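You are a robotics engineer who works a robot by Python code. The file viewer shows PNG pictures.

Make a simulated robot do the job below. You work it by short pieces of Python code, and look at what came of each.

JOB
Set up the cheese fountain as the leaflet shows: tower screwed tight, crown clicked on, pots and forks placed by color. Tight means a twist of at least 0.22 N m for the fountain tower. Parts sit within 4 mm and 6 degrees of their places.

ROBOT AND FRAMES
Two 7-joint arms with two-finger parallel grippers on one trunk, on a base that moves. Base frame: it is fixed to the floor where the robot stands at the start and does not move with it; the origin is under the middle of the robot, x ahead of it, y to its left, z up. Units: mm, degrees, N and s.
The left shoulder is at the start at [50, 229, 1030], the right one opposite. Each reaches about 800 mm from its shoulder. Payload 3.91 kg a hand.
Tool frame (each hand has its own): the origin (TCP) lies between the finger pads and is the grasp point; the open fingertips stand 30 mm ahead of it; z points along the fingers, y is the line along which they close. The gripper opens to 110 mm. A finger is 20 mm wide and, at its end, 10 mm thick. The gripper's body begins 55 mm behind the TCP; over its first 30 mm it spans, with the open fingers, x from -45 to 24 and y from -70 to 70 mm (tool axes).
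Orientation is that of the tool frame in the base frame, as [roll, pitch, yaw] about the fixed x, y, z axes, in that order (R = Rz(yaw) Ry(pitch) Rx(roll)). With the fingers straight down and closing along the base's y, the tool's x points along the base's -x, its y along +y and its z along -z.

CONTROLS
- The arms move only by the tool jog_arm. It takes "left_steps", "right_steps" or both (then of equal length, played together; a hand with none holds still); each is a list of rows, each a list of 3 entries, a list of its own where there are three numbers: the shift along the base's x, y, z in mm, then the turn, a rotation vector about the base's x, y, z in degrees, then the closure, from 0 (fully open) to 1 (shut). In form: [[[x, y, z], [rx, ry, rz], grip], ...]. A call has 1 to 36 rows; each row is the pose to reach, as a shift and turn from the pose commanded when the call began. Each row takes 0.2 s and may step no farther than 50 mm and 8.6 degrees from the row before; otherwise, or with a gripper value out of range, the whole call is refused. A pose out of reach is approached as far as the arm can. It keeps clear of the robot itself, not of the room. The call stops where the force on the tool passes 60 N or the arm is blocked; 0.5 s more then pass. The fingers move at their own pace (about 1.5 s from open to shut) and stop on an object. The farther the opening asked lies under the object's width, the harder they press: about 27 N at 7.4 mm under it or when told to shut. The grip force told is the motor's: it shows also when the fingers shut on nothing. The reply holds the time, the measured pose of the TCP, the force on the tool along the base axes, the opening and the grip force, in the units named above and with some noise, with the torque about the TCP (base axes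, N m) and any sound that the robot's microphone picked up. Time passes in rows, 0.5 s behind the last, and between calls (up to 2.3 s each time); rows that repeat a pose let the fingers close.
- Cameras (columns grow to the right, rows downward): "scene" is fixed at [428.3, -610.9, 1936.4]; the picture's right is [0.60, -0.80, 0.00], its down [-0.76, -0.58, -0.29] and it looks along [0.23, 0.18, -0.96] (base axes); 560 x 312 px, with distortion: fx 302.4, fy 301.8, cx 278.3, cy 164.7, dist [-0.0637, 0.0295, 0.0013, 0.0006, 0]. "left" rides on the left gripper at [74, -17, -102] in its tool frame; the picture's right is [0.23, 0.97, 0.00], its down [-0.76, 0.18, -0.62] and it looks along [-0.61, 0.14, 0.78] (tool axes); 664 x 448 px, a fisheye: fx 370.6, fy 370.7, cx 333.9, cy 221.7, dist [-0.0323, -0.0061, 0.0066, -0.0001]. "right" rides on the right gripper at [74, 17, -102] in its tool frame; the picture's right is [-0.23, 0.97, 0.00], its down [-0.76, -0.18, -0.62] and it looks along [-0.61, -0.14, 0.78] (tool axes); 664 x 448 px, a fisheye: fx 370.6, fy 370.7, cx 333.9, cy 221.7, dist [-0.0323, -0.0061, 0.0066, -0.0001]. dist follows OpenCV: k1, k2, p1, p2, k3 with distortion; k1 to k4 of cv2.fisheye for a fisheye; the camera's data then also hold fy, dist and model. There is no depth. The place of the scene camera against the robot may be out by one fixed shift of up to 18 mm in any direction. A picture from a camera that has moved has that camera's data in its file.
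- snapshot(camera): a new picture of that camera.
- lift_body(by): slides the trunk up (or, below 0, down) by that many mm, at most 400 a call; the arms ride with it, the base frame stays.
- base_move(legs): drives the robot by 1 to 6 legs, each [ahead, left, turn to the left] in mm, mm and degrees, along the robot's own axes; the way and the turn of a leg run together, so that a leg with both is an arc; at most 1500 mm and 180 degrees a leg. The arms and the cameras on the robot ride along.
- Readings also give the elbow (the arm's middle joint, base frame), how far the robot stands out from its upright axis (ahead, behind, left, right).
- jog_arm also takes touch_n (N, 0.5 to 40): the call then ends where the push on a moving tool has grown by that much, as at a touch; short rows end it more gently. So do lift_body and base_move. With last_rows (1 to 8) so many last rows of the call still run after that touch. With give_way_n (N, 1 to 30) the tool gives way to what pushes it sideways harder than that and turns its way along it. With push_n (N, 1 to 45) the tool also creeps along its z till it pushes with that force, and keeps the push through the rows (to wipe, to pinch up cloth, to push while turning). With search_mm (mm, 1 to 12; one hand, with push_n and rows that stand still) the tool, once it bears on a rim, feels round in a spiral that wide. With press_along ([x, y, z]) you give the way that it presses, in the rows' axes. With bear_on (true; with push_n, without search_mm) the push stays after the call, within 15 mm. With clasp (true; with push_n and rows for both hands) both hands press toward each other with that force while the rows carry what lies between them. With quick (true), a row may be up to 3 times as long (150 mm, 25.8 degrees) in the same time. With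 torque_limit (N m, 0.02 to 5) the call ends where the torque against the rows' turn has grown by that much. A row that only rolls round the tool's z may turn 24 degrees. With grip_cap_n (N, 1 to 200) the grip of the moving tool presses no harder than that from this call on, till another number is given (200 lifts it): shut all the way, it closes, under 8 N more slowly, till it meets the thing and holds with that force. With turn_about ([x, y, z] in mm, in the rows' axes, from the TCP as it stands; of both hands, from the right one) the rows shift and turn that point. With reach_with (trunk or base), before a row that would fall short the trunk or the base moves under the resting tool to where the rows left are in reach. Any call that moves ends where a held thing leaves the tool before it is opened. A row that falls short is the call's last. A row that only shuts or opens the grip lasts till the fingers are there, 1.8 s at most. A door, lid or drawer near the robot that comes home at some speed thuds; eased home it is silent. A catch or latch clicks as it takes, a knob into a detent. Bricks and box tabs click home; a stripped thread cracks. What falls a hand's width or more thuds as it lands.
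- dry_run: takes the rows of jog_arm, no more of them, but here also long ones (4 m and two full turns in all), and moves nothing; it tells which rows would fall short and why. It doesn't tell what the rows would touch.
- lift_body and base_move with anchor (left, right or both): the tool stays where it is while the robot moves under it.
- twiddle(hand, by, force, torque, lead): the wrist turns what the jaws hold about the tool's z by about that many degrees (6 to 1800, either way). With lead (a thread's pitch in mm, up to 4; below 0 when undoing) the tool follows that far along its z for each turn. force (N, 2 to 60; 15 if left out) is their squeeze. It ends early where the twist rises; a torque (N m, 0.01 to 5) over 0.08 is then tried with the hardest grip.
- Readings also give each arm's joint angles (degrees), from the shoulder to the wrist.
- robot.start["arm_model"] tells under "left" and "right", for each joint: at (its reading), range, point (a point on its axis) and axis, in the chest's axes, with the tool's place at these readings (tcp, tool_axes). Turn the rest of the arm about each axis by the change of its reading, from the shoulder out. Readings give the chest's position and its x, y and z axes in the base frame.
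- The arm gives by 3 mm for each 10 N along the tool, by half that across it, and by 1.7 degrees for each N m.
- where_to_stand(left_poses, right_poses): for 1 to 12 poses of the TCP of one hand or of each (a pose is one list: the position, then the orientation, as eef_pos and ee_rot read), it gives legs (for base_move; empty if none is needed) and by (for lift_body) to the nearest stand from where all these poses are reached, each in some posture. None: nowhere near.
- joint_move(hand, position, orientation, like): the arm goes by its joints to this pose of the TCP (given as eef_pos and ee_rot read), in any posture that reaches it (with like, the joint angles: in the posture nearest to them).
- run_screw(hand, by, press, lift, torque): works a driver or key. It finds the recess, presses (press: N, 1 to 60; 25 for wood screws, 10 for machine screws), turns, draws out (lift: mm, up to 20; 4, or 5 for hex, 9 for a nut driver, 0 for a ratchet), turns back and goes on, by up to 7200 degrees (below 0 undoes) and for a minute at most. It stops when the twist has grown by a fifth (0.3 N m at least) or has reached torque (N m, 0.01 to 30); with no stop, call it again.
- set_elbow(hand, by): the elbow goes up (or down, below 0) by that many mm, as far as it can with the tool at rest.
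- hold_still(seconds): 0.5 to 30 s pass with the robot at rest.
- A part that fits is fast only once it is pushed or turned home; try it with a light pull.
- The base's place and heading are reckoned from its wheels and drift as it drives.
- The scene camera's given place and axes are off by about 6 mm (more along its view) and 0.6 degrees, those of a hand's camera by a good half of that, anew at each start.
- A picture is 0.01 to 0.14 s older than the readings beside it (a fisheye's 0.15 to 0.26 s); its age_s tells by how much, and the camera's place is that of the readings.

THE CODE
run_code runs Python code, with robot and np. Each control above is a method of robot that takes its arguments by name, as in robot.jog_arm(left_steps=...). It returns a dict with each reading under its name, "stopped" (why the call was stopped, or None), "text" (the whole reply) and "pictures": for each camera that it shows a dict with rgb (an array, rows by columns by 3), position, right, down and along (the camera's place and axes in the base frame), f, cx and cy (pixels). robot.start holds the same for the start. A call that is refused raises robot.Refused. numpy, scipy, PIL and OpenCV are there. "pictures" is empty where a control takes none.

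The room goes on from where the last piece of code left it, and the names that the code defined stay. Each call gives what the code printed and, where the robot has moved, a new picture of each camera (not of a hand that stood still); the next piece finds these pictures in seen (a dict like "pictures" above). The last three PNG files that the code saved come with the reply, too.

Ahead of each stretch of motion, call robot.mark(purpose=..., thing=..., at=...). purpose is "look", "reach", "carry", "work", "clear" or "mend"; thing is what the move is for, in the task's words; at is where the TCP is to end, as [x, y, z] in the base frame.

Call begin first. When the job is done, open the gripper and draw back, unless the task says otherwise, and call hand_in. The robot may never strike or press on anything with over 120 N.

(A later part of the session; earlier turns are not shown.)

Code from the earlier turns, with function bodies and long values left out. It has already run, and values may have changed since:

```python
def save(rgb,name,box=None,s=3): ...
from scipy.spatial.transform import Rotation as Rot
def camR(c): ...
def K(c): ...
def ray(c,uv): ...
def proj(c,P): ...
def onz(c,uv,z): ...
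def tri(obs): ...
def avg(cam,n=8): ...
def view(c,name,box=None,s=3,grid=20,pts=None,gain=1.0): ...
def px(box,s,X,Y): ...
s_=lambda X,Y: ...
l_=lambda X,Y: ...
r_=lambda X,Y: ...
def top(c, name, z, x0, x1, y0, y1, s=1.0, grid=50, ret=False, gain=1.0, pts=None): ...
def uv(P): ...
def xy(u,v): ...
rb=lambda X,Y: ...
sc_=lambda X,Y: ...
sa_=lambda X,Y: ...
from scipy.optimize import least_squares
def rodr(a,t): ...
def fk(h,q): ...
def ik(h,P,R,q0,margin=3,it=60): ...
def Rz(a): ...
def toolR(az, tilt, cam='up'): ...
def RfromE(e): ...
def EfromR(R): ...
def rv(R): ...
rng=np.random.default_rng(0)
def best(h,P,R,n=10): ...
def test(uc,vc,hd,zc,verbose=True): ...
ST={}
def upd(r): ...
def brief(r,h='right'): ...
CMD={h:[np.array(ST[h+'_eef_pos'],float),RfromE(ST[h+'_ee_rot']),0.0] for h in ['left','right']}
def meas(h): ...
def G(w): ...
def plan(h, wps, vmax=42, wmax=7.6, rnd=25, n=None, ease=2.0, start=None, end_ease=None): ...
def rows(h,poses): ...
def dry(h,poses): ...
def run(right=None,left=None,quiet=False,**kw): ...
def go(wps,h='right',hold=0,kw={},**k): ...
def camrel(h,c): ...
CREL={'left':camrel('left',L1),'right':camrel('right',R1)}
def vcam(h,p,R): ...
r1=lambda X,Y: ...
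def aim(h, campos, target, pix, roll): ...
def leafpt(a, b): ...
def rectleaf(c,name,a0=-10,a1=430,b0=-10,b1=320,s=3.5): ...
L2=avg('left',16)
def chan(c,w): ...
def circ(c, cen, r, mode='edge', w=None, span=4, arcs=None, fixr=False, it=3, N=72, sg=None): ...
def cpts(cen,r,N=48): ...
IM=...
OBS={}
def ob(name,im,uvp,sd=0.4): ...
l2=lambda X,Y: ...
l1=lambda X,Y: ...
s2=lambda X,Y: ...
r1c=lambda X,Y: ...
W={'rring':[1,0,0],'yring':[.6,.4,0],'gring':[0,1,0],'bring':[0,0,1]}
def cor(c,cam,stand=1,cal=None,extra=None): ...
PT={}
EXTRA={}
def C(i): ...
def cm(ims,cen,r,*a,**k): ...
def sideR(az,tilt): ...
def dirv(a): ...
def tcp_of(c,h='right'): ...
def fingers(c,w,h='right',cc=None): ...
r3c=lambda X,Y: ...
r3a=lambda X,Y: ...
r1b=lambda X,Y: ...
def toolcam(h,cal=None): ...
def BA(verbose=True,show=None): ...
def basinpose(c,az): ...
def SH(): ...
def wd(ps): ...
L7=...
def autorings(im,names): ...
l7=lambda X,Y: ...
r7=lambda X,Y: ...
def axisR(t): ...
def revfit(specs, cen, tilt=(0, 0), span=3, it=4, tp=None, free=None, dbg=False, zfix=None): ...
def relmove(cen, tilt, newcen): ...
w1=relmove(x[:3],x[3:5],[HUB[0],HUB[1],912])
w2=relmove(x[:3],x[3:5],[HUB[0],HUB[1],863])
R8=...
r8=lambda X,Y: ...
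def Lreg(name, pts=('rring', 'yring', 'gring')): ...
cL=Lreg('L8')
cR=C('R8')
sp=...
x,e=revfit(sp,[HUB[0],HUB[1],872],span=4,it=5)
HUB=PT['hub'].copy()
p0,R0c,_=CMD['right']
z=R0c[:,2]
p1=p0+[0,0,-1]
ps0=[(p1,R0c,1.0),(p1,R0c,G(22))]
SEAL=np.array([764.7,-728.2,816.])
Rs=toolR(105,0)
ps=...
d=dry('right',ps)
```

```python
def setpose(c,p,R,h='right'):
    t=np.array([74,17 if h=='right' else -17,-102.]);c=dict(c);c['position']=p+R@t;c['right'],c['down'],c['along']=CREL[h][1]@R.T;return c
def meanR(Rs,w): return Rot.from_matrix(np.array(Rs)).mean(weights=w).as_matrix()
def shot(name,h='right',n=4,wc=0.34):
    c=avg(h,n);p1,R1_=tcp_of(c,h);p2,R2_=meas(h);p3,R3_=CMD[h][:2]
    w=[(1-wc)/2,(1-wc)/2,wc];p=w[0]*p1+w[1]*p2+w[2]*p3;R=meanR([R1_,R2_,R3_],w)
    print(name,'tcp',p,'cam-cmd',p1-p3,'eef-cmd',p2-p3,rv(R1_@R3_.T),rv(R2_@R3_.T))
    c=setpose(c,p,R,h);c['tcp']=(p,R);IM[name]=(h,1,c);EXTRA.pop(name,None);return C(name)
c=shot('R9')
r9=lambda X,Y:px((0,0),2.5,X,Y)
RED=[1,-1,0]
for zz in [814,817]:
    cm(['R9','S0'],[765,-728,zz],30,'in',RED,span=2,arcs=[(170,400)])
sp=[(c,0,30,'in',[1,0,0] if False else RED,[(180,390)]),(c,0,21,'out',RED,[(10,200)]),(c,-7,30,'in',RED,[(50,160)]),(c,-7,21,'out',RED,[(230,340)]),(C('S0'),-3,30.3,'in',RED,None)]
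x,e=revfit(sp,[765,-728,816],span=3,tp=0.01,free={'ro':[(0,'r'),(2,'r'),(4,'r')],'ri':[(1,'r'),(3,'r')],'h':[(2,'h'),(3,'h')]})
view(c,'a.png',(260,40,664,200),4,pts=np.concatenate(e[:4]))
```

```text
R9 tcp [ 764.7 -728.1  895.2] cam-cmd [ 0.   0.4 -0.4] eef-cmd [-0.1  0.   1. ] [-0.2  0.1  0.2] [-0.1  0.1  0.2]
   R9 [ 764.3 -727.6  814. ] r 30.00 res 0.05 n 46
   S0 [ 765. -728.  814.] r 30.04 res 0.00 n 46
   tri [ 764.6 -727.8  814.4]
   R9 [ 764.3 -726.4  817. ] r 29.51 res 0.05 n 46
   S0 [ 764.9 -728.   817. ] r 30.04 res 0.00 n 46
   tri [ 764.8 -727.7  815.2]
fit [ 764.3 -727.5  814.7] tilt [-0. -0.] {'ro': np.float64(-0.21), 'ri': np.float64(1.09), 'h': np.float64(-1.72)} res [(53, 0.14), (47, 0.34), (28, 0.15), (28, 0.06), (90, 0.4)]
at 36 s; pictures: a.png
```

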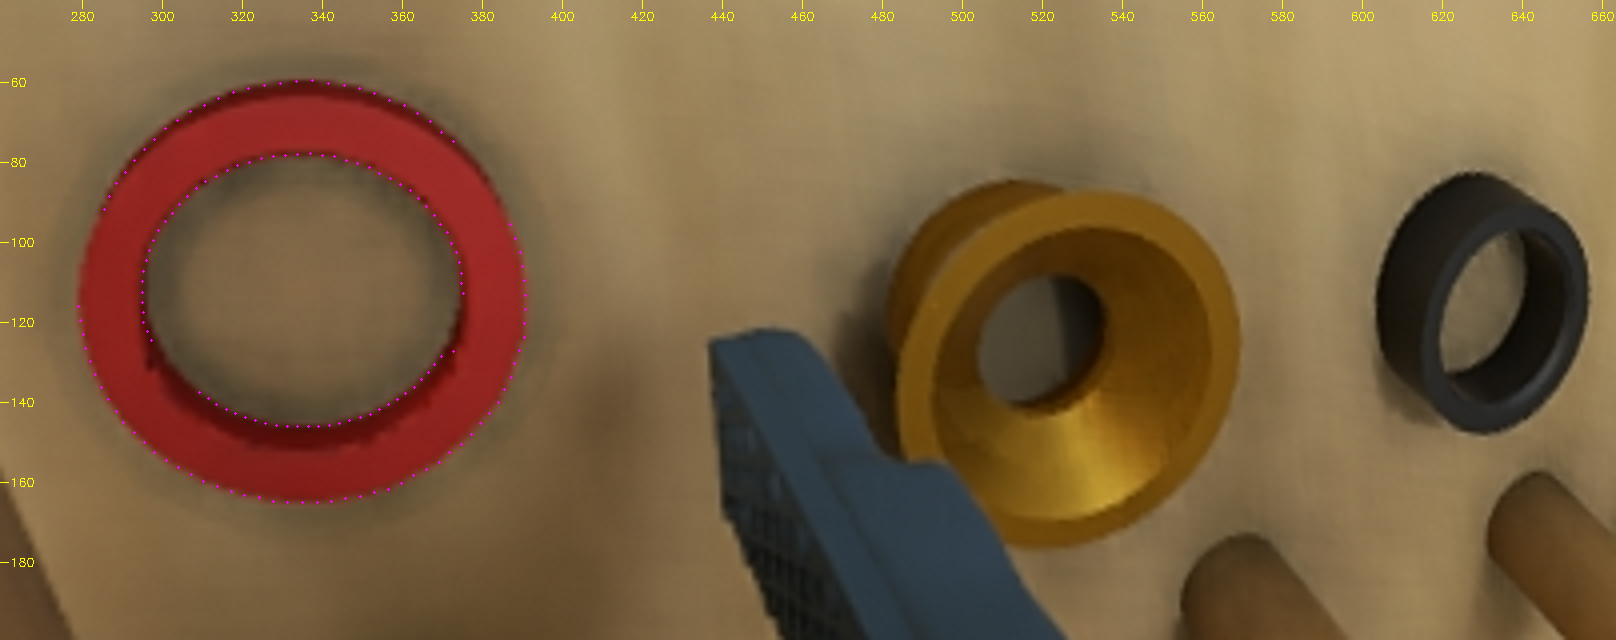

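```python
ob('seal','R9',proj(c,x[:3]),0.3);ob('seal','S0',circ(C('S0'),x[:3]-[0,0,3],30,'in',RED,span=3)['uv'],0.6);OBS.pop(('seal','R9'));OBS.pop(('seal','S0'))
SEAL=x[:3].copy()
pg=np.array([SEAL[0],SEAL[1],839.5])
ps=plan('right',[(pg,Rs,G(76))],vmax=13,ease=1.5,end_ease=3)
ps+=[(pg,Rs,G(76)),(pg,Rs,G(50)),(pg,Rs,G(50))]
robot.mark(purpose='reach',thing='seal ring',at=[float(a) for a in pg])
d=dry('right',ps)
if 'every row' in d['text']:
    r=run(right=ps);c=shot('R10')
```

```text
10 rows: every row is in reach
t 39.4 stop None pos [ 764.7 -728.1  841. ] rot [179.9  -0.1 105.3] F [-0.1  0.2  0.8] T [0.01, -0.02, -0.01] w 56.5 g 26.4
  q [  61.  131. -127.   95.  -62.   32. -102.] elbow [ 599. -720. 1280.] chest [ 236.7 -389.5 1197.1]
  > right joints allow a turn about the tool's z of: [360.0, -70.0]
  err [ 0.4 -0.6  1.5] [ 0.1 -0.1  0.3]
R10 tcp [ 764.9 -727.7  840.2] cam-cmd [ 1.4 -0.2  0.5] eef-cmd [ 0.4 -0.6  1.5] [ 0.1 -0.   0.1] [ 0.1 -0.1  0.3]
at 39 s; pictures: scene, right
```

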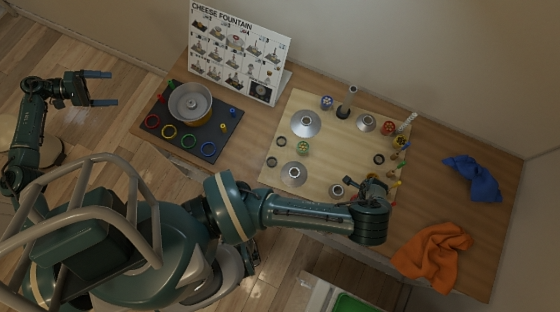

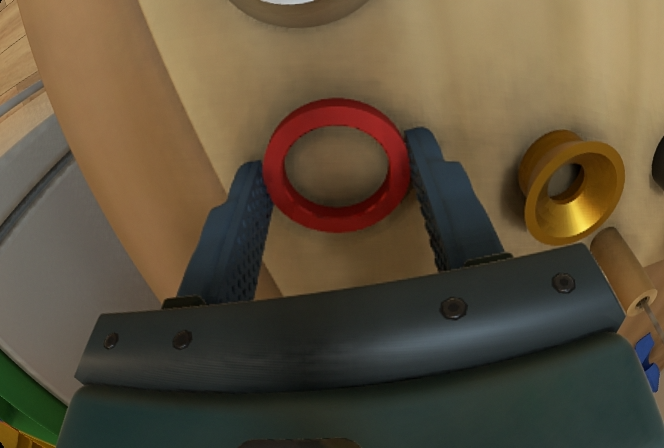

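```python
Rs2=toolR(150,0)
ps=plan('right',[(pg+[0,8,70],Rs),([790,-560,975],toolR(112,0)),([760,-230,1000],toolR(135,0)),([HUB[0],HUB[1],985],Rs2),([HUB[0],HUB[1],950],Rs2)],vmax=40,rnd=25,ease=3)
print(wd(ps))
robot.mark(purpose='carry',thing='seal ring',at=[HUB[0],HUB[1],904])
d=dry('right',ps)
if 'every row' in d['text']:
    r=run(right=ps);c=shot('R11')
    IM['L11']=('left',1,avg('left',4));cL=Lreg('L11')
    view(c,'a.png',(230,0,460,260),5,pts=np.r_[proj(c,cpts(HUB,19)),proj(c,cpts(PT['pin'],4,12))]);view(cL,'b.png',(340,20,500,200),6,pts=proj(cL,cpts(HUB,19)))
```

```text
[437, 429, 415, 397, 379, 363, 351, 340, 329, 321, 318, 319, 325, 336, 351, 368, 384, 401, 420, 443, 467, 492, 507, 512, 513]
25 rows: every row is in reach
t 45.2 stop None pos [675.    9.6 950. ] rot [180.    0.  150.1] F [-0.1 -0.3 -0.2] T [0.01, 0.0, -0.02] w 56.5 g 26.6
  q [  69.   30.  -65.   74. -111.   98.  -50.] elbow [ 709. -287. 1104.] chest [ 236.5 -389.6 1196.2]
  > right joints allow a turn about the tool's z of: [230.0, -120.0]
  err [0.2 0.3 0. ] [ 0.  -0.   0.1]
R11 tcp [674.9   9.1 949.6] cam-cmd [-0.1 -1.  -1.3] eef-cmd [0.2 0.3 0. ] [ 0.2 -0.2 -0.1] [ 0.  -0.   0.1]
at 45 s; pictures: scene, right, a.png, b.png
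```

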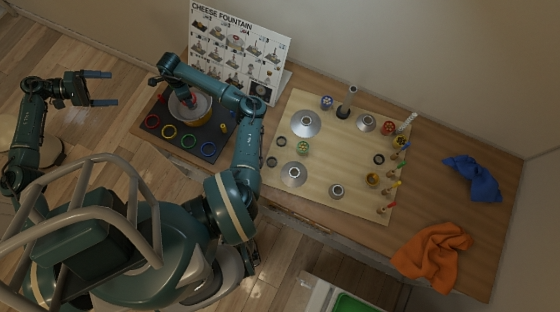

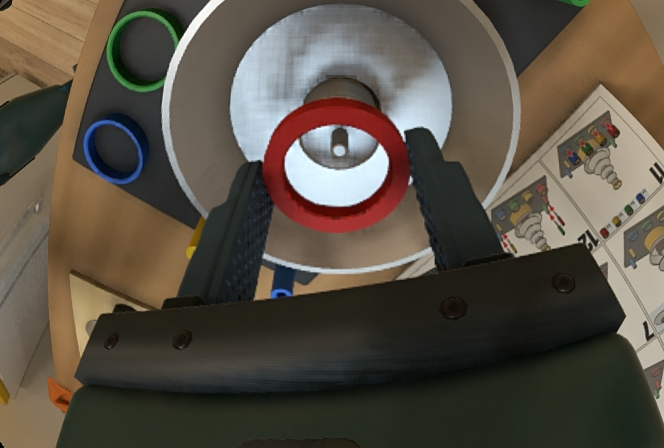

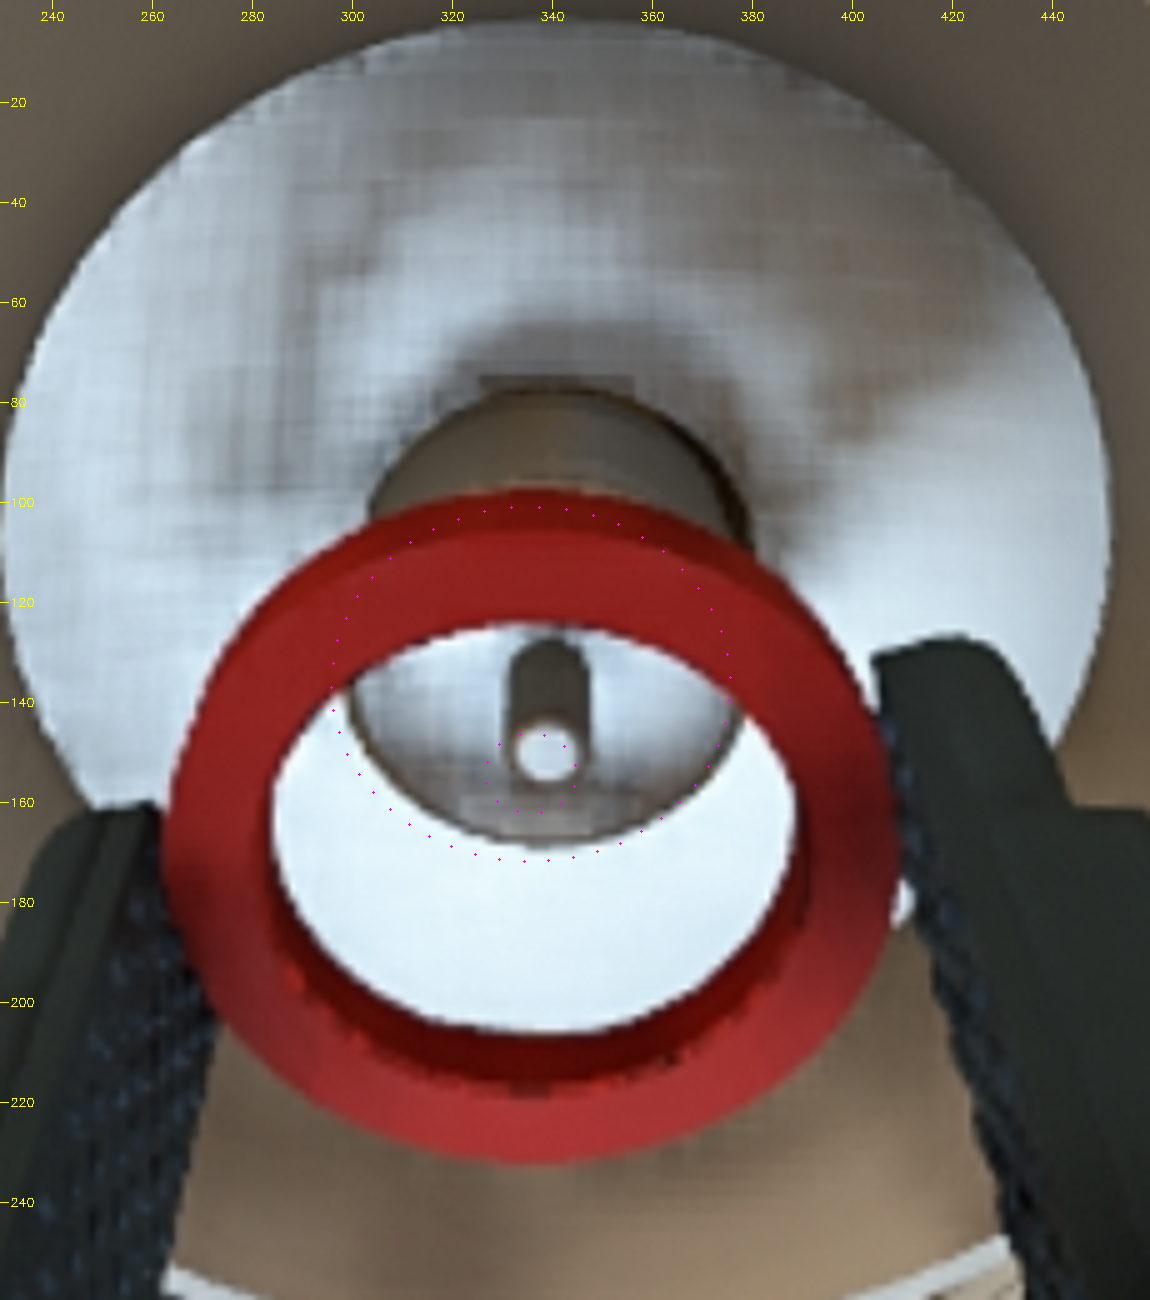

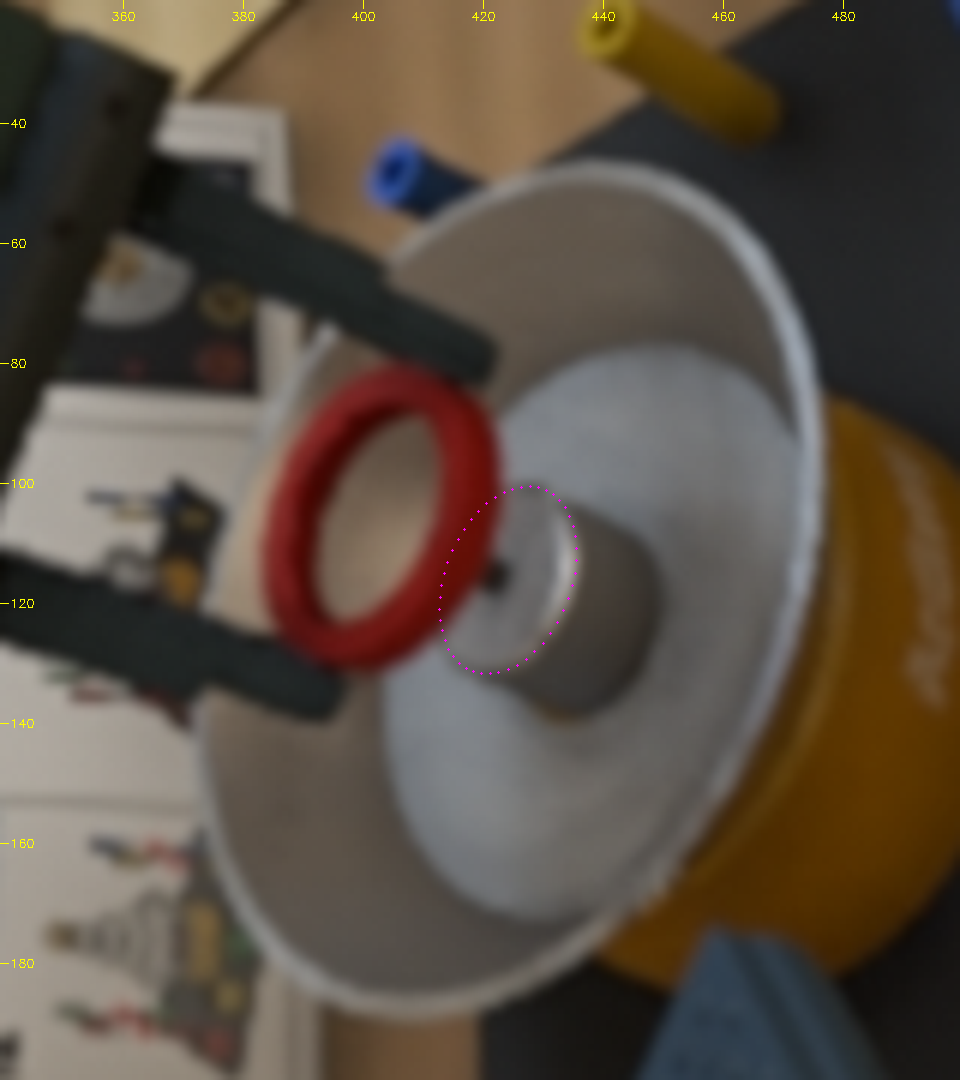

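```python
ob('pin','R11',(338.9,150.3),0.5);ob('pin','R8',r8(972,772),0.7);ob('hub','R8',r8(722,676),1.0)
f=circ(C('R11'),HUB,19,'out',None,span=3,arcs=[(250,410)],fixr=True);print(f['cen'],f['res']);ob('hub','R11',f['uv'],0.6)
autorings('R11',['bring','gring'])
l8=lambda X,Y:px((340,20),5,X,Y);ob('pin','L8',l8(368,457),0.4)
BA(show=['hub','pin','bring','yh'])
HUB=PT['hub'].copy();c=C('R11');print(EXTRA['R11']);cL=Lreg('L11')
sp=[(c,0,30,'in',RED,[(250,410)]),(c,0,22,'out',RED,[(70,230)]),(c,-8,30,'in',RED,[(95,205)]),(c,-8,22,'out',RED,[(275,385)]),(cL,0,30,'in',RED,[(-70,10)]),(cL,-8,30,'in',RED,[(110,190)])]
x,e=revfit(sp,[674.8,9.3,925],span=3,tp=1)
dxy=HUB[:2]-x[:2];print(dxy)
if np.linalg.norm(dxy)<4:
    p0=CMD['right'][0]
    pe=p0+[dxy[0],dxy[1],(870.5+8-3)-x[2]]
    ps=plan('right',[(p0+[dxy[0],dxy[1],-12],Rs2),(pe,Rs2)],vmax=5,rnd=2,ease=1)
    r=run(right=ps,touch_n=2.5);c=shot('R12',wc=0)
```

```text
[675.   11.5 893.2] 0.18075654913031514
R11 bring [-0.6  2.1  0. ] 27.32 0.09 72
R11 gring [-0.5  1.8  0. ] 27.52 0.11 72
S0 rms 0.17 []; L0 rms 0.25 []; R0 rms 0.21 []; R1 rms 0.25 []; L1 rms 0.23 []; L2 rms 0.24 []; R2 rms 0.25 []; R3 rms 0.05 []; L7 rms 0.11 []; R7 rms 0.41 [('pin', [0.2, -1.0])]; L8 rms 0.18 []; R8 rms 0.59 [('hub', [0.3, 1.1])]; R11 rms 0.36 []; 
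fing [ 1.2  0.2  0.3 -0.3 -0.9  0.1 -1.5 -1.2  0.   1.3  0.6  0.6  0.5 -1.6]
scene [-3.46, 4.93, -5.27, -0.16, -0.01, 0.28] +- [5.26, 6.56, 2.81, 0.32, 0.25, 0.08]
left [0.24, 2.26, -8.2, -0.01, -0.22, -0.19] +- [0.91, 0.97, 0.85, 0.11, 0.1, 0.09]
right [0.26, -1.37, -1.23, 0.6, 0.21, 0.23] +- [0.27, 0.63, 0.68, 0.09, 0.08, 0.06]
stand0 [6.16, -5.96, 0.2] +- [0.9, 1.41, 0.12]
fing [3.06, 31.55, 9.61] +- [0.24, 0.92, 0.16]
bring [ 581.8 -143.9  827.7] [0.5 0.5 0.9]
hub [674.9  10.5 892.8] [0.6 0.5 0.8]
pin [674.9  10.5 909.2] [0.6 0.5 0.8]
yh [ 682.3 -140.4  863.9] [0.6 0.5 1. ]
[-0.5  0.5  0.3  0.   0.   0. ]
fit [675.8   7.9 925.1] tilt [-0.6 -0.9] {} res [(40, 0.08), (40, 0.15), (28, 0.18), (28, 0.14), (19, 1.7)]
[-0.8  2.6]
t 47.2 stop stopped in row 8 (right hand): the force on the tool changed by as much as was asked; the commanded pose now lies on the row's line, as far along as the tool got pos [674.6  11.4 923.1] rot [180.   -0.1 150.1] F [ 1.3 -0.4  0.4] T [0.03, -0.01, 0.0] w 56.5 g 26.4
  q [  67.   29.  -66.   72. -112.   95.  -50.] elbow [ 707. -285. 1095.] chest [ 236.5 -389.7 1196.2]
  > right joints allow a turn about the tool's z of: [240.0, -120.0]
  > stopped in row 8 (right hand): the force on the tool changed by as much as was asked; the commanded pose now lies on the row's line, as far along as the tool got
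  err [ 0.6 -0.5 22.7] [0.  0.1 0.1]
R12 tcp [674.9  11.2 923.1] cam-cmd [ 0.6 -0.4  0.1] eef-cmd [0. 0. 0.] [ 0.  -0.1 -0.1] [0. 0. 0.]
at 47 s; pictures: scene, right
```

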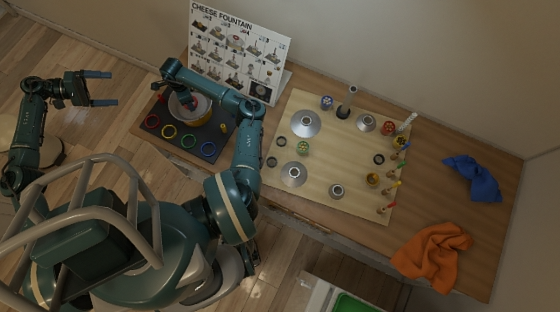

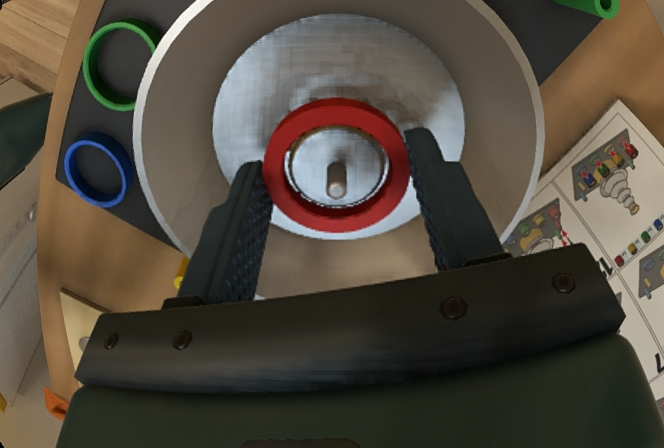

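```python
c=C('R12');IM['L12']=('left',1,avg('left',4));cL=Lreg('L12')
view(c,'a.png',(250,80,430,250),7,pts=np.r_[proj(c,cpts(HUB,19)),proj(c,cpts(PT['pin'],4,12))]);view(cL,'b.png',(380,60,480,170),9,pts=proj(cL,cpts(HUB,19)))
sp=[(c,0,30,'in',RED,[(250,410)]),(c,0,22,'out',RED,[(70,230)]),(c,-8,30,'in',RED,[(95,205)]),(c,-8,22,'out',RED,[(275,385)])]
x,e=revfit(sp,[674.8,10,898],span=3,tp=1)
print(onz(c,(336.5,190),909.2),HUB)
```

```text
fit [675.7  10.8 898.2] tilt [-0.7 -1.9] {} res [(40, 0.17), (40, 0.24), (28, 0.1), (28, 0.36)]
[676.   10.8 909.2] [674.9  10.5 892.8]
at 47 s; pictures: a.png, b.png
```

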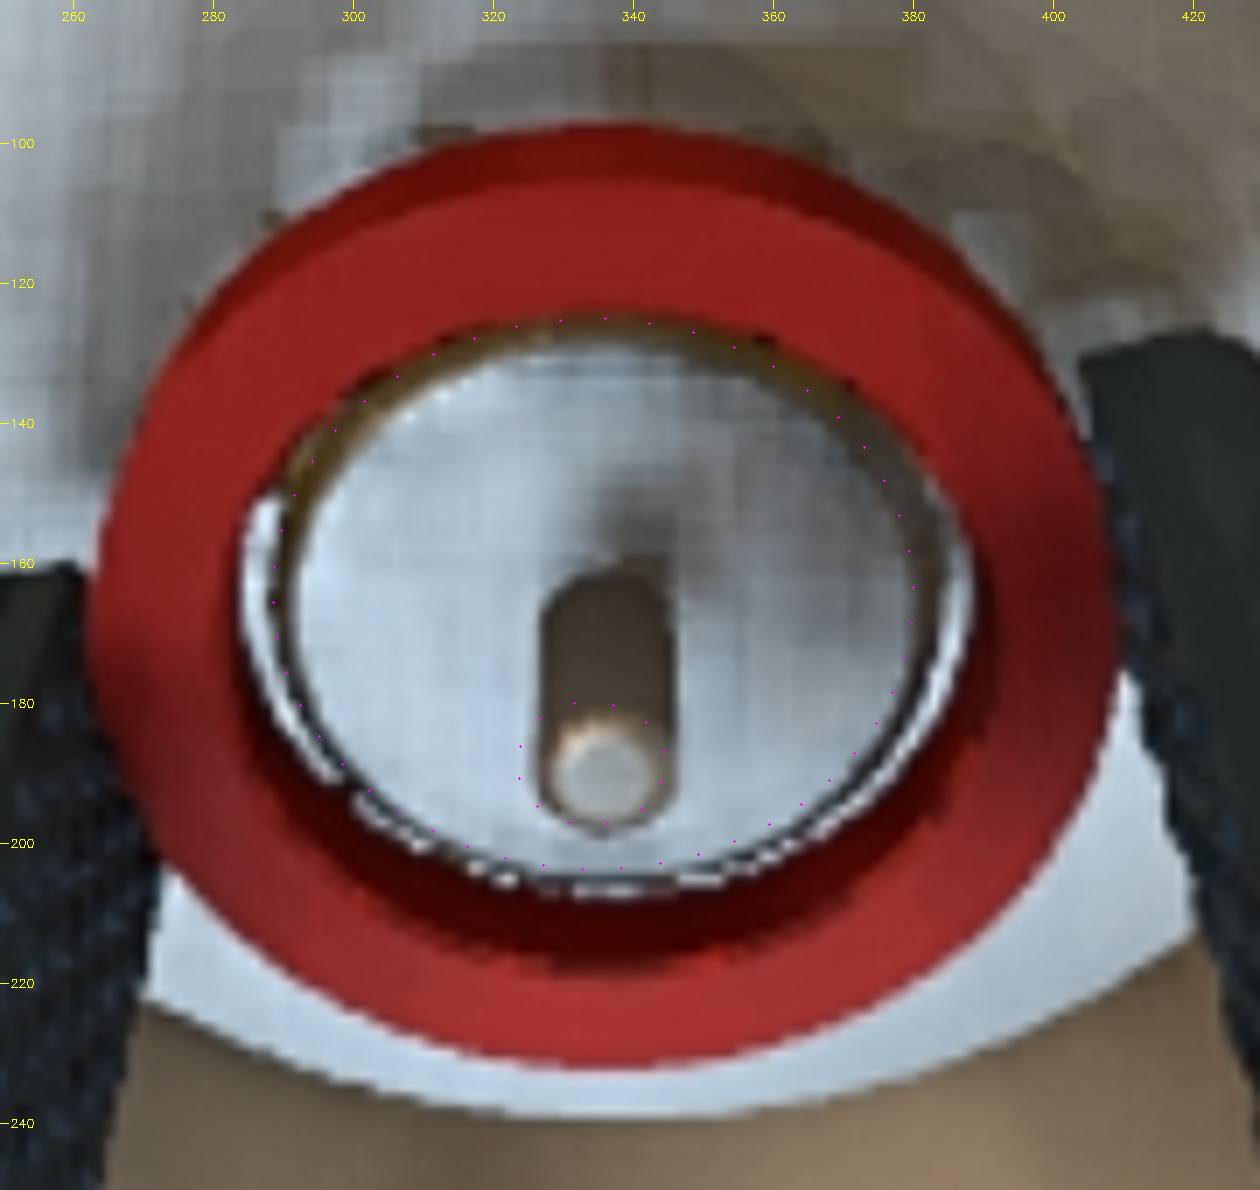

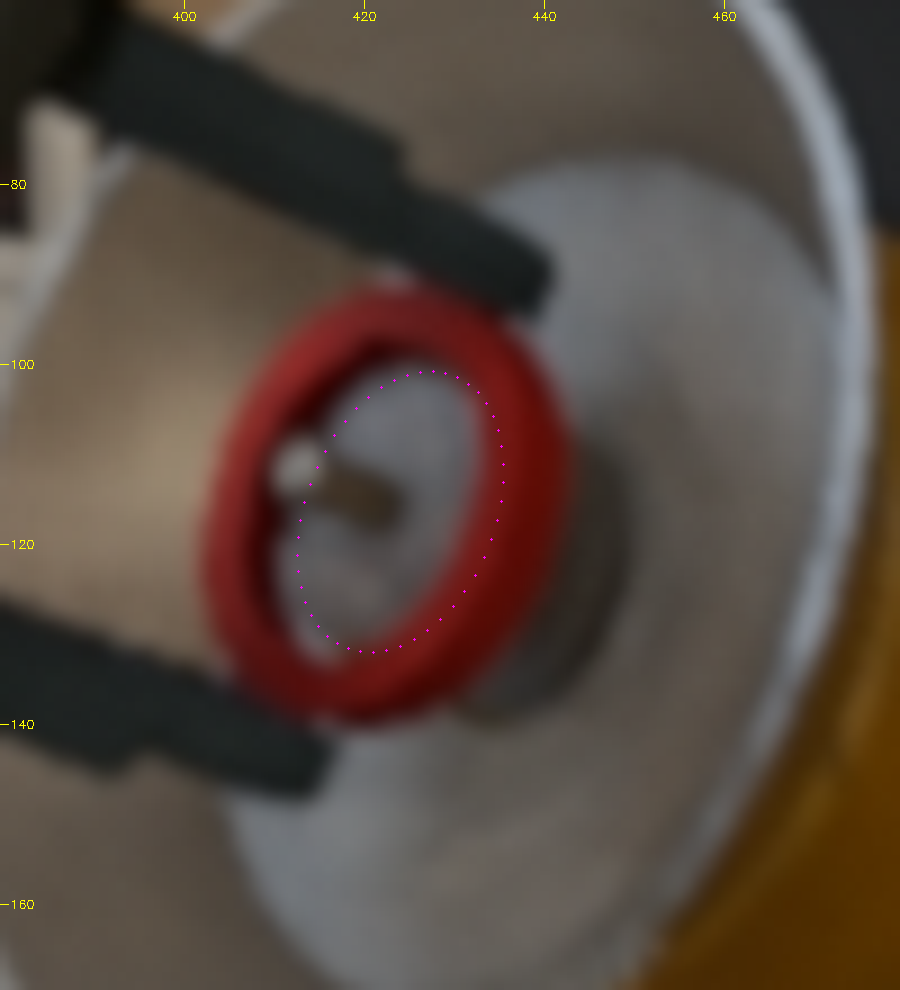

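```python
p0=CMD['right'][0];pe=p0+[0.2,0,-23]
ps=plan('right',[(pe,Rs2)],vmax=5,ease=0.5)
r=run(right=ps,touch_n=4.5);c=shot('R13',wc=0)
IM['L13']=('left',1,avg('left',4));cL=Lreg('L13');view(cL,'b.png',(380,60,480,170),9,pts=proj(cL,cpts(HUB,19)))
```

```text
t 48.8 stop None pos [675.2   9.9 901.3] rot [180.   -0.1 150.1] F [0.1 0.  0.7] T [0.01, 0.0, 0.0] w 56.5 g 26.6
  q [  66.   29.  -67.   71. -113.   92.  -51.] elbow [ 703. -291. 1086.] chest [ 236.4 -389.8 1196.2]
  > right joints allow a turn about the tool's z of: [240.0, -120.0]
  err [ 0.4 -1.5  1.2] [0.  0.1 0.1]
R13 tcp [675.3  10.5 901.8] cam-cmd [ 0.6 -0.3  2.2] eef-cmd [ 0.4 -1.5  1.2] [ 0.2 -0.1 -0. ] [0.  0.1 0.1]
at 49 s; pictures: scene, right, b.png
```

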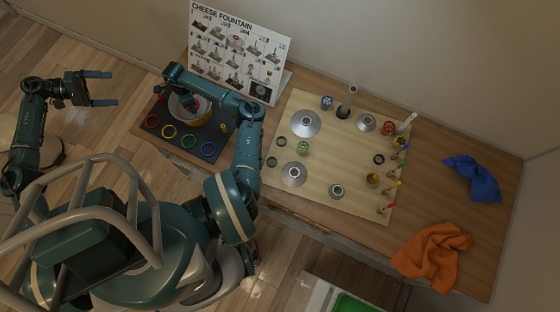

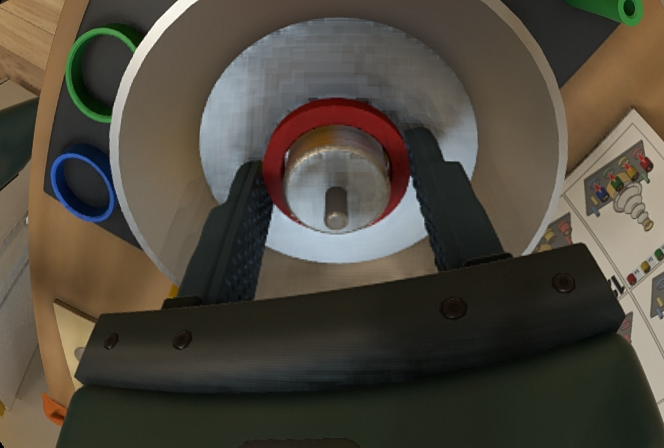

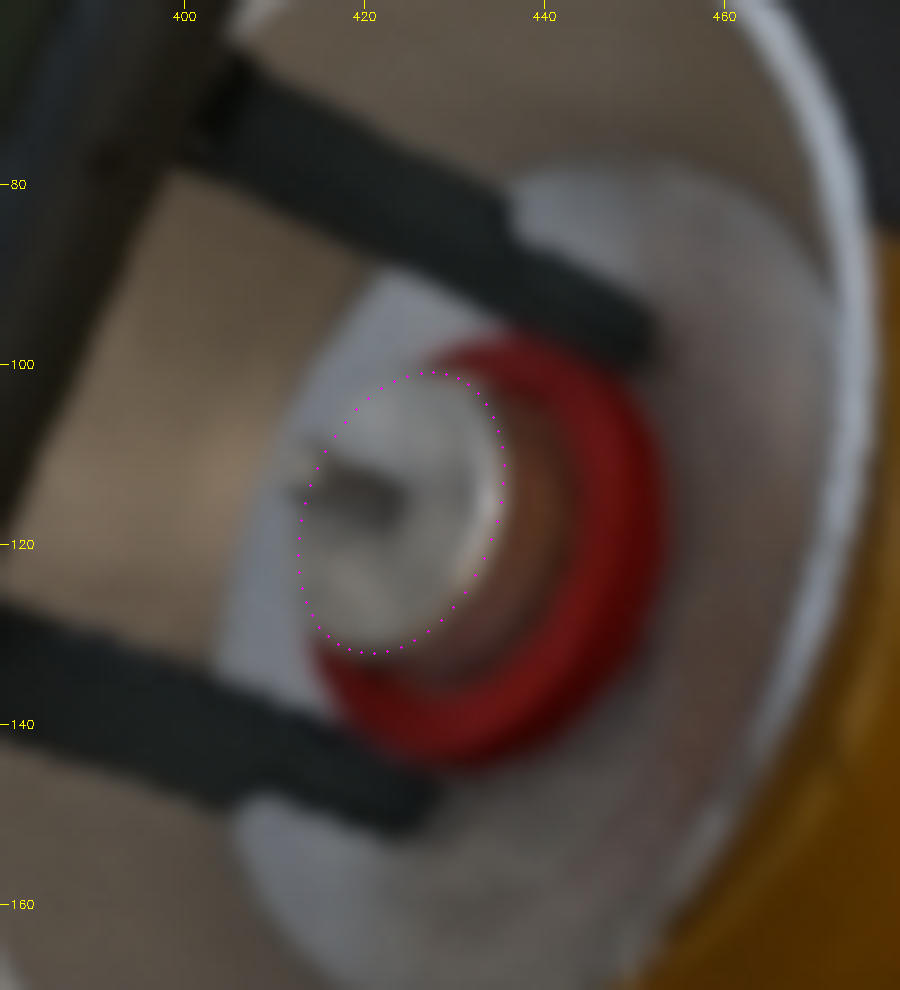

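```python
c=C('R13')
sp=[(c,0,30,'in',RED,[(60,240)]),(c,0,22,'out',RED,[(90,210)])]
x,e=revfit([(c,-8,30,'in',RED,[(95,205)]),(c,0,22,'out',RED,[(70,230)]),(c,0,30,'in',RED,[(235,265),(35,65)])],[675.5,10.5,877],span=2,tp=0.1)
x,e=revfit([(c,0,60.8,'edge',None,[(70,230),(290,370)]),(c,31.5,86.6,'edge',None,[(20,100),(200,280)])],[675.5,10.5,869],span=3,tp=0.1)
r4=lambda X,Y:px((260,0),4,X,Y)
for nm,o in {'foot':[(C('S0'),s2(1133,457)),(C('R3'),r3c(545,688)),(C('R4'),r4(1212,680))]}.items(): print(nm,tri(o))
def axis_pt(c,uvp,xy0):
    d=ray(c,uvp);t=((np.array(xy0)-c['position'][:2])@d[:2])/(d[:2]@d[:2]);return c['position']+t*d
print(axis_pt(C('S0'),s2(1278,316),[1105,-700]),axis_pt(C('R3'),r3c(1150,958),[1105,-700]))
A0=np.array([1105,-700.])
ln=lambda A,z0,z1,r=0:np.array([[A[0],A[1],z] for z in np.arange(z0,z1+.1,5)])
view(C('R3'),'a.png',(500,110,664,230),9,pts=proj(C('R3'),ln(A0,807,1000)))
view(C('S0'),'b.png',(380,100,430,150),20,pts=proj(C('S0'),ln(A0,807,1000)))
view(C('R5'),'c.png',(520,150,664,270),9,pts=proj(C('R5'),ln(A0,807,1000)))
```

```text
fit [676.1  10.  876.7] tilt [-1.  -1.9] {} res [(28, 0.15), (40, 0.36), (16, 0.31)]
fit [676.2  12.  869.3] tilt [0.5 1.6] {} res [(60, 0.42), (37, 0.35)]
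foot (array([1100.7, -701.5,  811.9]), [array([0.2, 1.2]), array([ 2.5, -1. ]), array([ 0.1, -2.2])])
[1104.6 -702.9  977.1] [1104.  -701.8  972.9]
at 49 s; pictures: a.png, b.png, c.png
```

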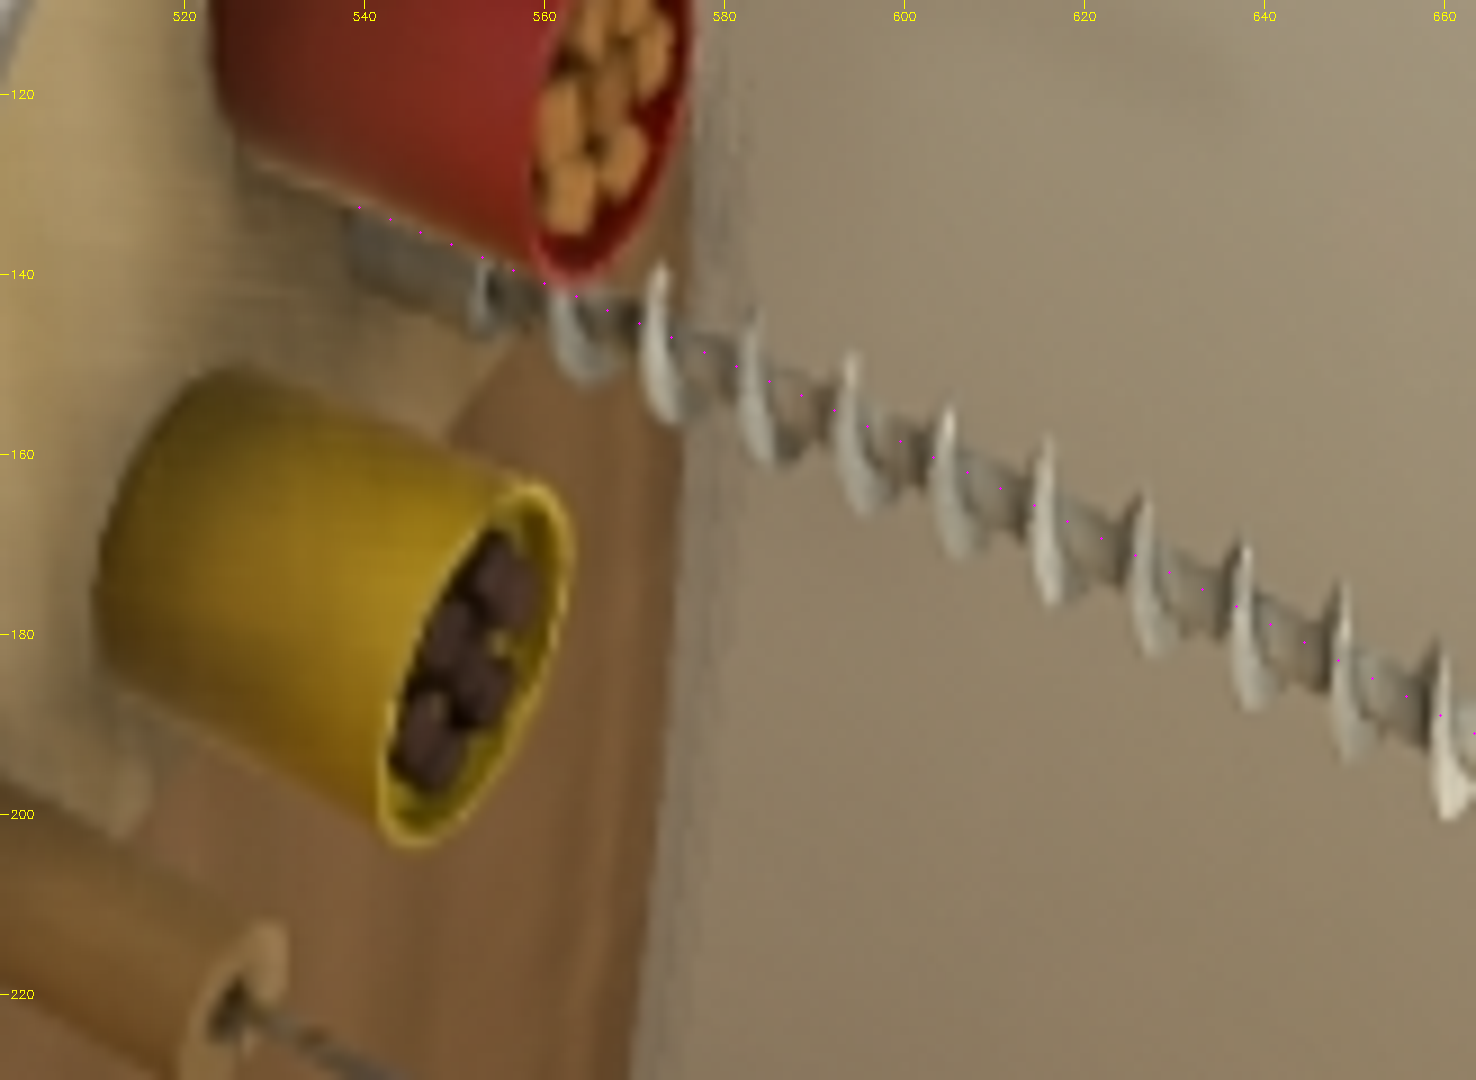

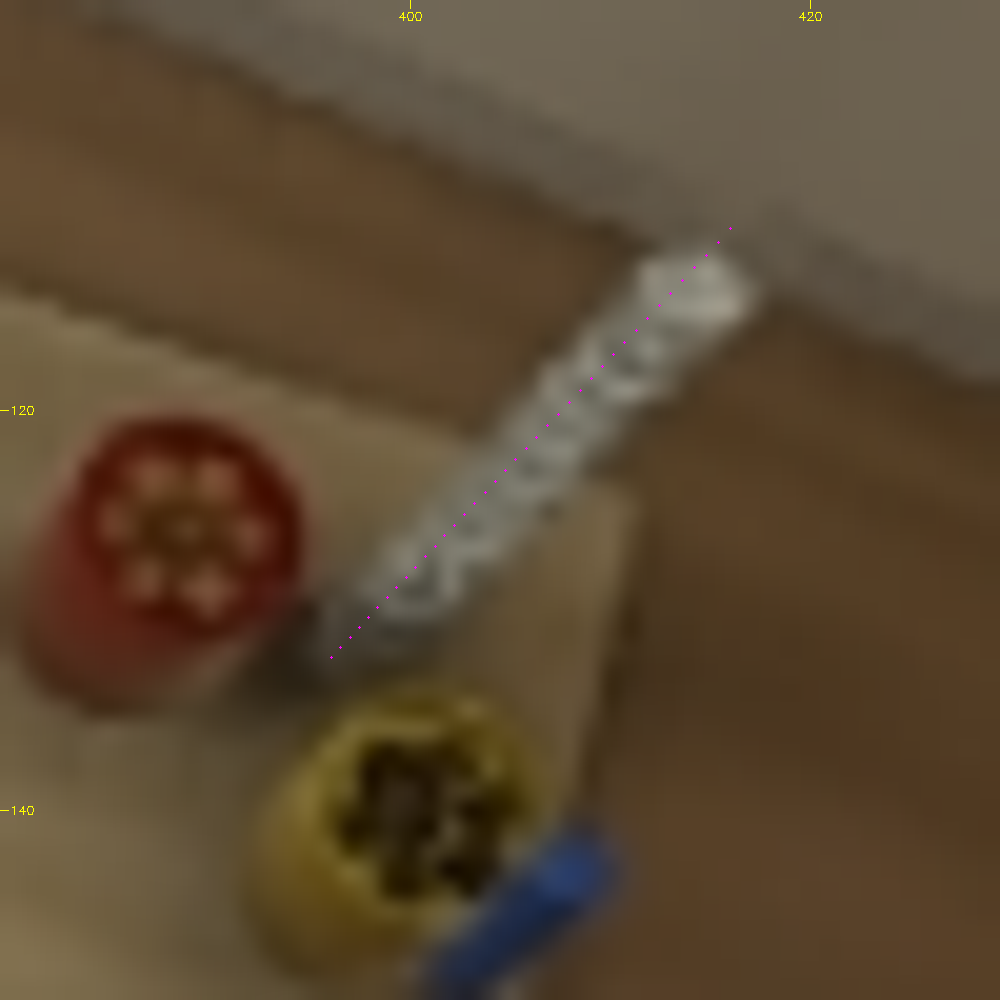

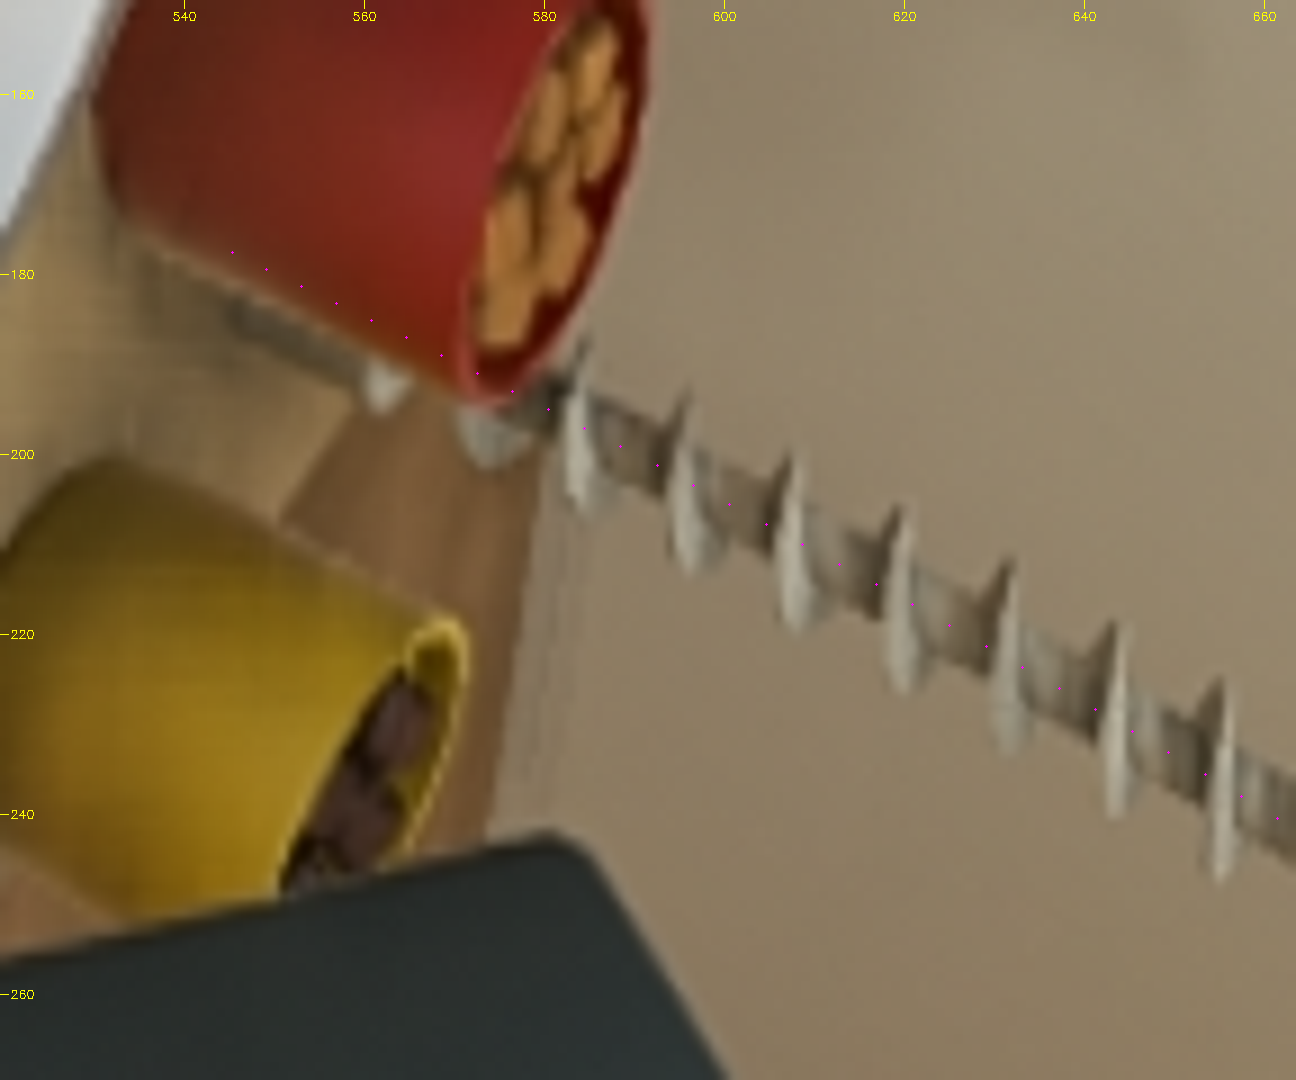

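```python
AUG=np.array([1105,-702.5,942.]);Ra=toolR(-35,45)
p0,R0c,_=CMD['right']
ps0=[(p0,R0c,G(72))]
pre=AUG-75*Ra[:,2]
ps=ps0+plan('right',[(p0+[0,0,75],R0c,G(72)),([760,-190,1030],toolR(85,5),G(70)),([880,-480,1050],toolR(10,20),G(60)),(pre-45*Ra[:,2],Ra,G(56)),(pre,Ra,G(56))],start=ps0[-1],vmax=42,rnd=25,ease=3)
print(wd(ps),len(ps))
if len(ps)<=36: d=dry('right',ps)
```

```text
[523, 522, 518, 512, 500, 483, 466, 451, 436, 422, 409, 398, 387, 374, 362, 352, 345, 340, 338, 338, 341, 346, 353, 363, 376, 391, 407, 426, 447, 471, 494, 509, 513] 33
33 rows: right hand would fall short: row 30, 31, 32, 33 (row 30: joint 7 at its end (1 is at the shoulder); short by 16.0 mm and 145.0 degrees; another posture of the arm reaches the last pose; with reach_with the robot looks for a place from which the rows are in reach)
at 49 s; pictures: scene
```

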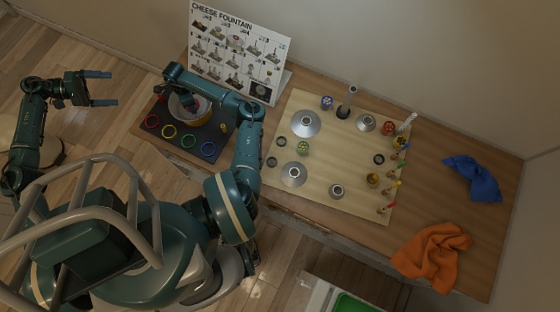

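```python
def tochest(P,R):
    Rb_=Rz(ST['robot x, y, heading'][2]);c=np.array(ST['chest position']);return Rb_.T@(np.array(P)-c),Rb_.T@R
def toworld(p): return Rz(ST['robot x, y, heading'][2])@p+np.array(ST['chest position'])
def postures(P,R,h='right',n=40):
    Pc,Rc=tochest(P,R);out=[]
    for i in range(n):
        q0=np.array([60,80,-80,70,0,0,0])+rng.normal(0,1,7)*[50,40,50,20,90,50,90]
        q,e,pts=ik(h,Pc,Rc,q0,margin=1)
        if e<1: out.append((q,toworld(pts[3])))
    out.sort(key=lambda a:(a[0][5]>0,a[1][2]))
    for q,el in out: print(q.round(),el.round())
postures(AUG,toolR(-35,45),n=25);print();postures(AUG,toolR(-20,45),n=20);print();postures([675,10,1050],toolR(64,45),n=20)
```

```text
[ 165.  119. -124.   48.   16.  -59. -139.] [ 695. -609. 1061.]
[ -27.   65.   51.   49.   28.  -57. -131.] [ 694. -629. 1087.]
[ -55.   74.   47.   49.   49.  -48. -118.] [ 702. -644. 1143.]
[  96.  101. -124.   48.   64.  -41. -111.] [ 713. -636. 1181.]
[  67.   98. -108.   48.   73.  -36. -108.] [ 721. -625. 1201.]
[  59.   98. -102.   48.   75.  -35. -107.] [ 723. -622. 1205.]
[  48.   98.  -95.   48.   78.  -33. -107.] [ 726. -618. 1210.]
[  12.   98.  -71.   48.   89.  -28. -105.] [ 734. -601. 1224.]
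[ -65.  113.  -49.   49. -163.  -12. -163.] [ 767. -503. 1230.]
[ -24.  102.  -52.   48.  107.  -21. -108.] [ 746. -573. 1237.]
[ 41.  50.  90.  48. 138.  51.   1.] [ 739. -468. 1058.]
[ 159.  117. -127.   48. -158.   58.   45.] [ 694. -619. 1072.]
[ 39.  98. -89.  48. -99.  32.  74.] [ 728. -614. 1214.]
[115.  67. 131.  49.  16.  12.  18.] [ 767. -503. 1229.]
[-65. 113. -49.  49.  15.  12.  19.] [ 767. -503. 1229.]
[-65. 113. -49.  49.  15.  12.  19.] [ 767. -503. 1229.]
[-65. 113. -49.  49.  15.  12.  19.] [ 767. -503. 1229.]
[-61. 111. -48.  49.  -1.  11.  30.] [ 765. -512. 1233.]
[-28. 103. -50.  49. -69.  19.  71.] [ 748. -568. 1238.]

[ -49.   66.   56.   51.   51.  -44. -144.] [ 681. -660. 1116.]
[ 130.  114. -124.   51.   51.  -44. -144.] [ 681. -660. 1116.]
[ 105.  108. -124.   51.   67.  -34. -135.] [ 691. -661. 1165.]
[  92.  105. -121.   51.   74.  -30. -132.] [ 698. -656. 1184.]
[100.  64. 123.  51. -81. -25. 125.] [ 771. -483. 1206.]
[  47.  101. -100.   51.   94.  -19. -129.] [ 717. -630. 1222.]
[  28.  101.  -89.   51.  104.  -15. -131.] [ 724. -617. 1231.]
[ 118.   68.  125.   51. -100.  -17.  125.] [ 765. -513. 1232.]
[ -10.   55.   69.   51. -162.   57.   12.] [ 686. -598. 1037.]
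[ 36.  51.  94.  51. 156.  55. -21.] [ 734. -484. 1050.]
[ 154.  120. -118.   51. -147.   52.   23.] [ 679. -633. 1065.]
[ 117.  110. -125.   51. -120.   38.   42.] [ 686. -663. 1144.]
[ 34. 101. -93.  51. -80.  16.  50.] [ 722. -622. 1228.]
[ 13. 101. -81.  51. -66.  12.  45.] [ 729. -607. 1237.]
[-30. 105. -60.  51.  14.   7. -14.] [ 748. -564. 1246.]

[ 34. -12.   3. 111.  -9. -99. 171.] [ 494. -262.  955.]
[  52.   38.  -43.  111.   33.  -87. -135.] [ 719. -360. 1051.]
[  71.   48.  -69.  111.   43.  -76. -121.] [ 754. -373. 1132.]
[ 100.   49. -105.  111.   51.  -62. -107.] [ 759. -371. 1231.]
[ 117.   44. -126.  111.   54.  -51.  -97.] [ 742. -361. 1293.]
[ 119.   42. -129.  111.   54.  -50.  -96.] [ 738. -359. 1301.]
[ 126.   37. -139.  111.   55.  -43.  -89.] [ 720. -350. 1334.]
[-51. 146.  36. 111.  55. -40. -86.] [ 707. -344. 1351.]
[-51. 146.  36. 111.  55. -40. -86.] [ 707. -344. 1351.]
[-51. 146.  36. 111.  55. -40. -86.] [ 707. -344. 1351.]
[-51. 146.  36. 111.  55. -40. -86.] [ 707. -344. 1351.]
[  66.   46.  -62.  111. -139.   79.   55.] [ 748. -371. 1111.]
[  71.   48.  -68.  111. -138.   76.   58.] [ 754. -372. 1129.]
[  79.   50.  -79.  111. -135.   72.   63.] [ 759. -374. 1160.]
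[ 101.   49. -106.  111. -129.   61.   74.] [ 759. -371. 1232.]
at 49 s; pictures: none, as the robot has not moved
```

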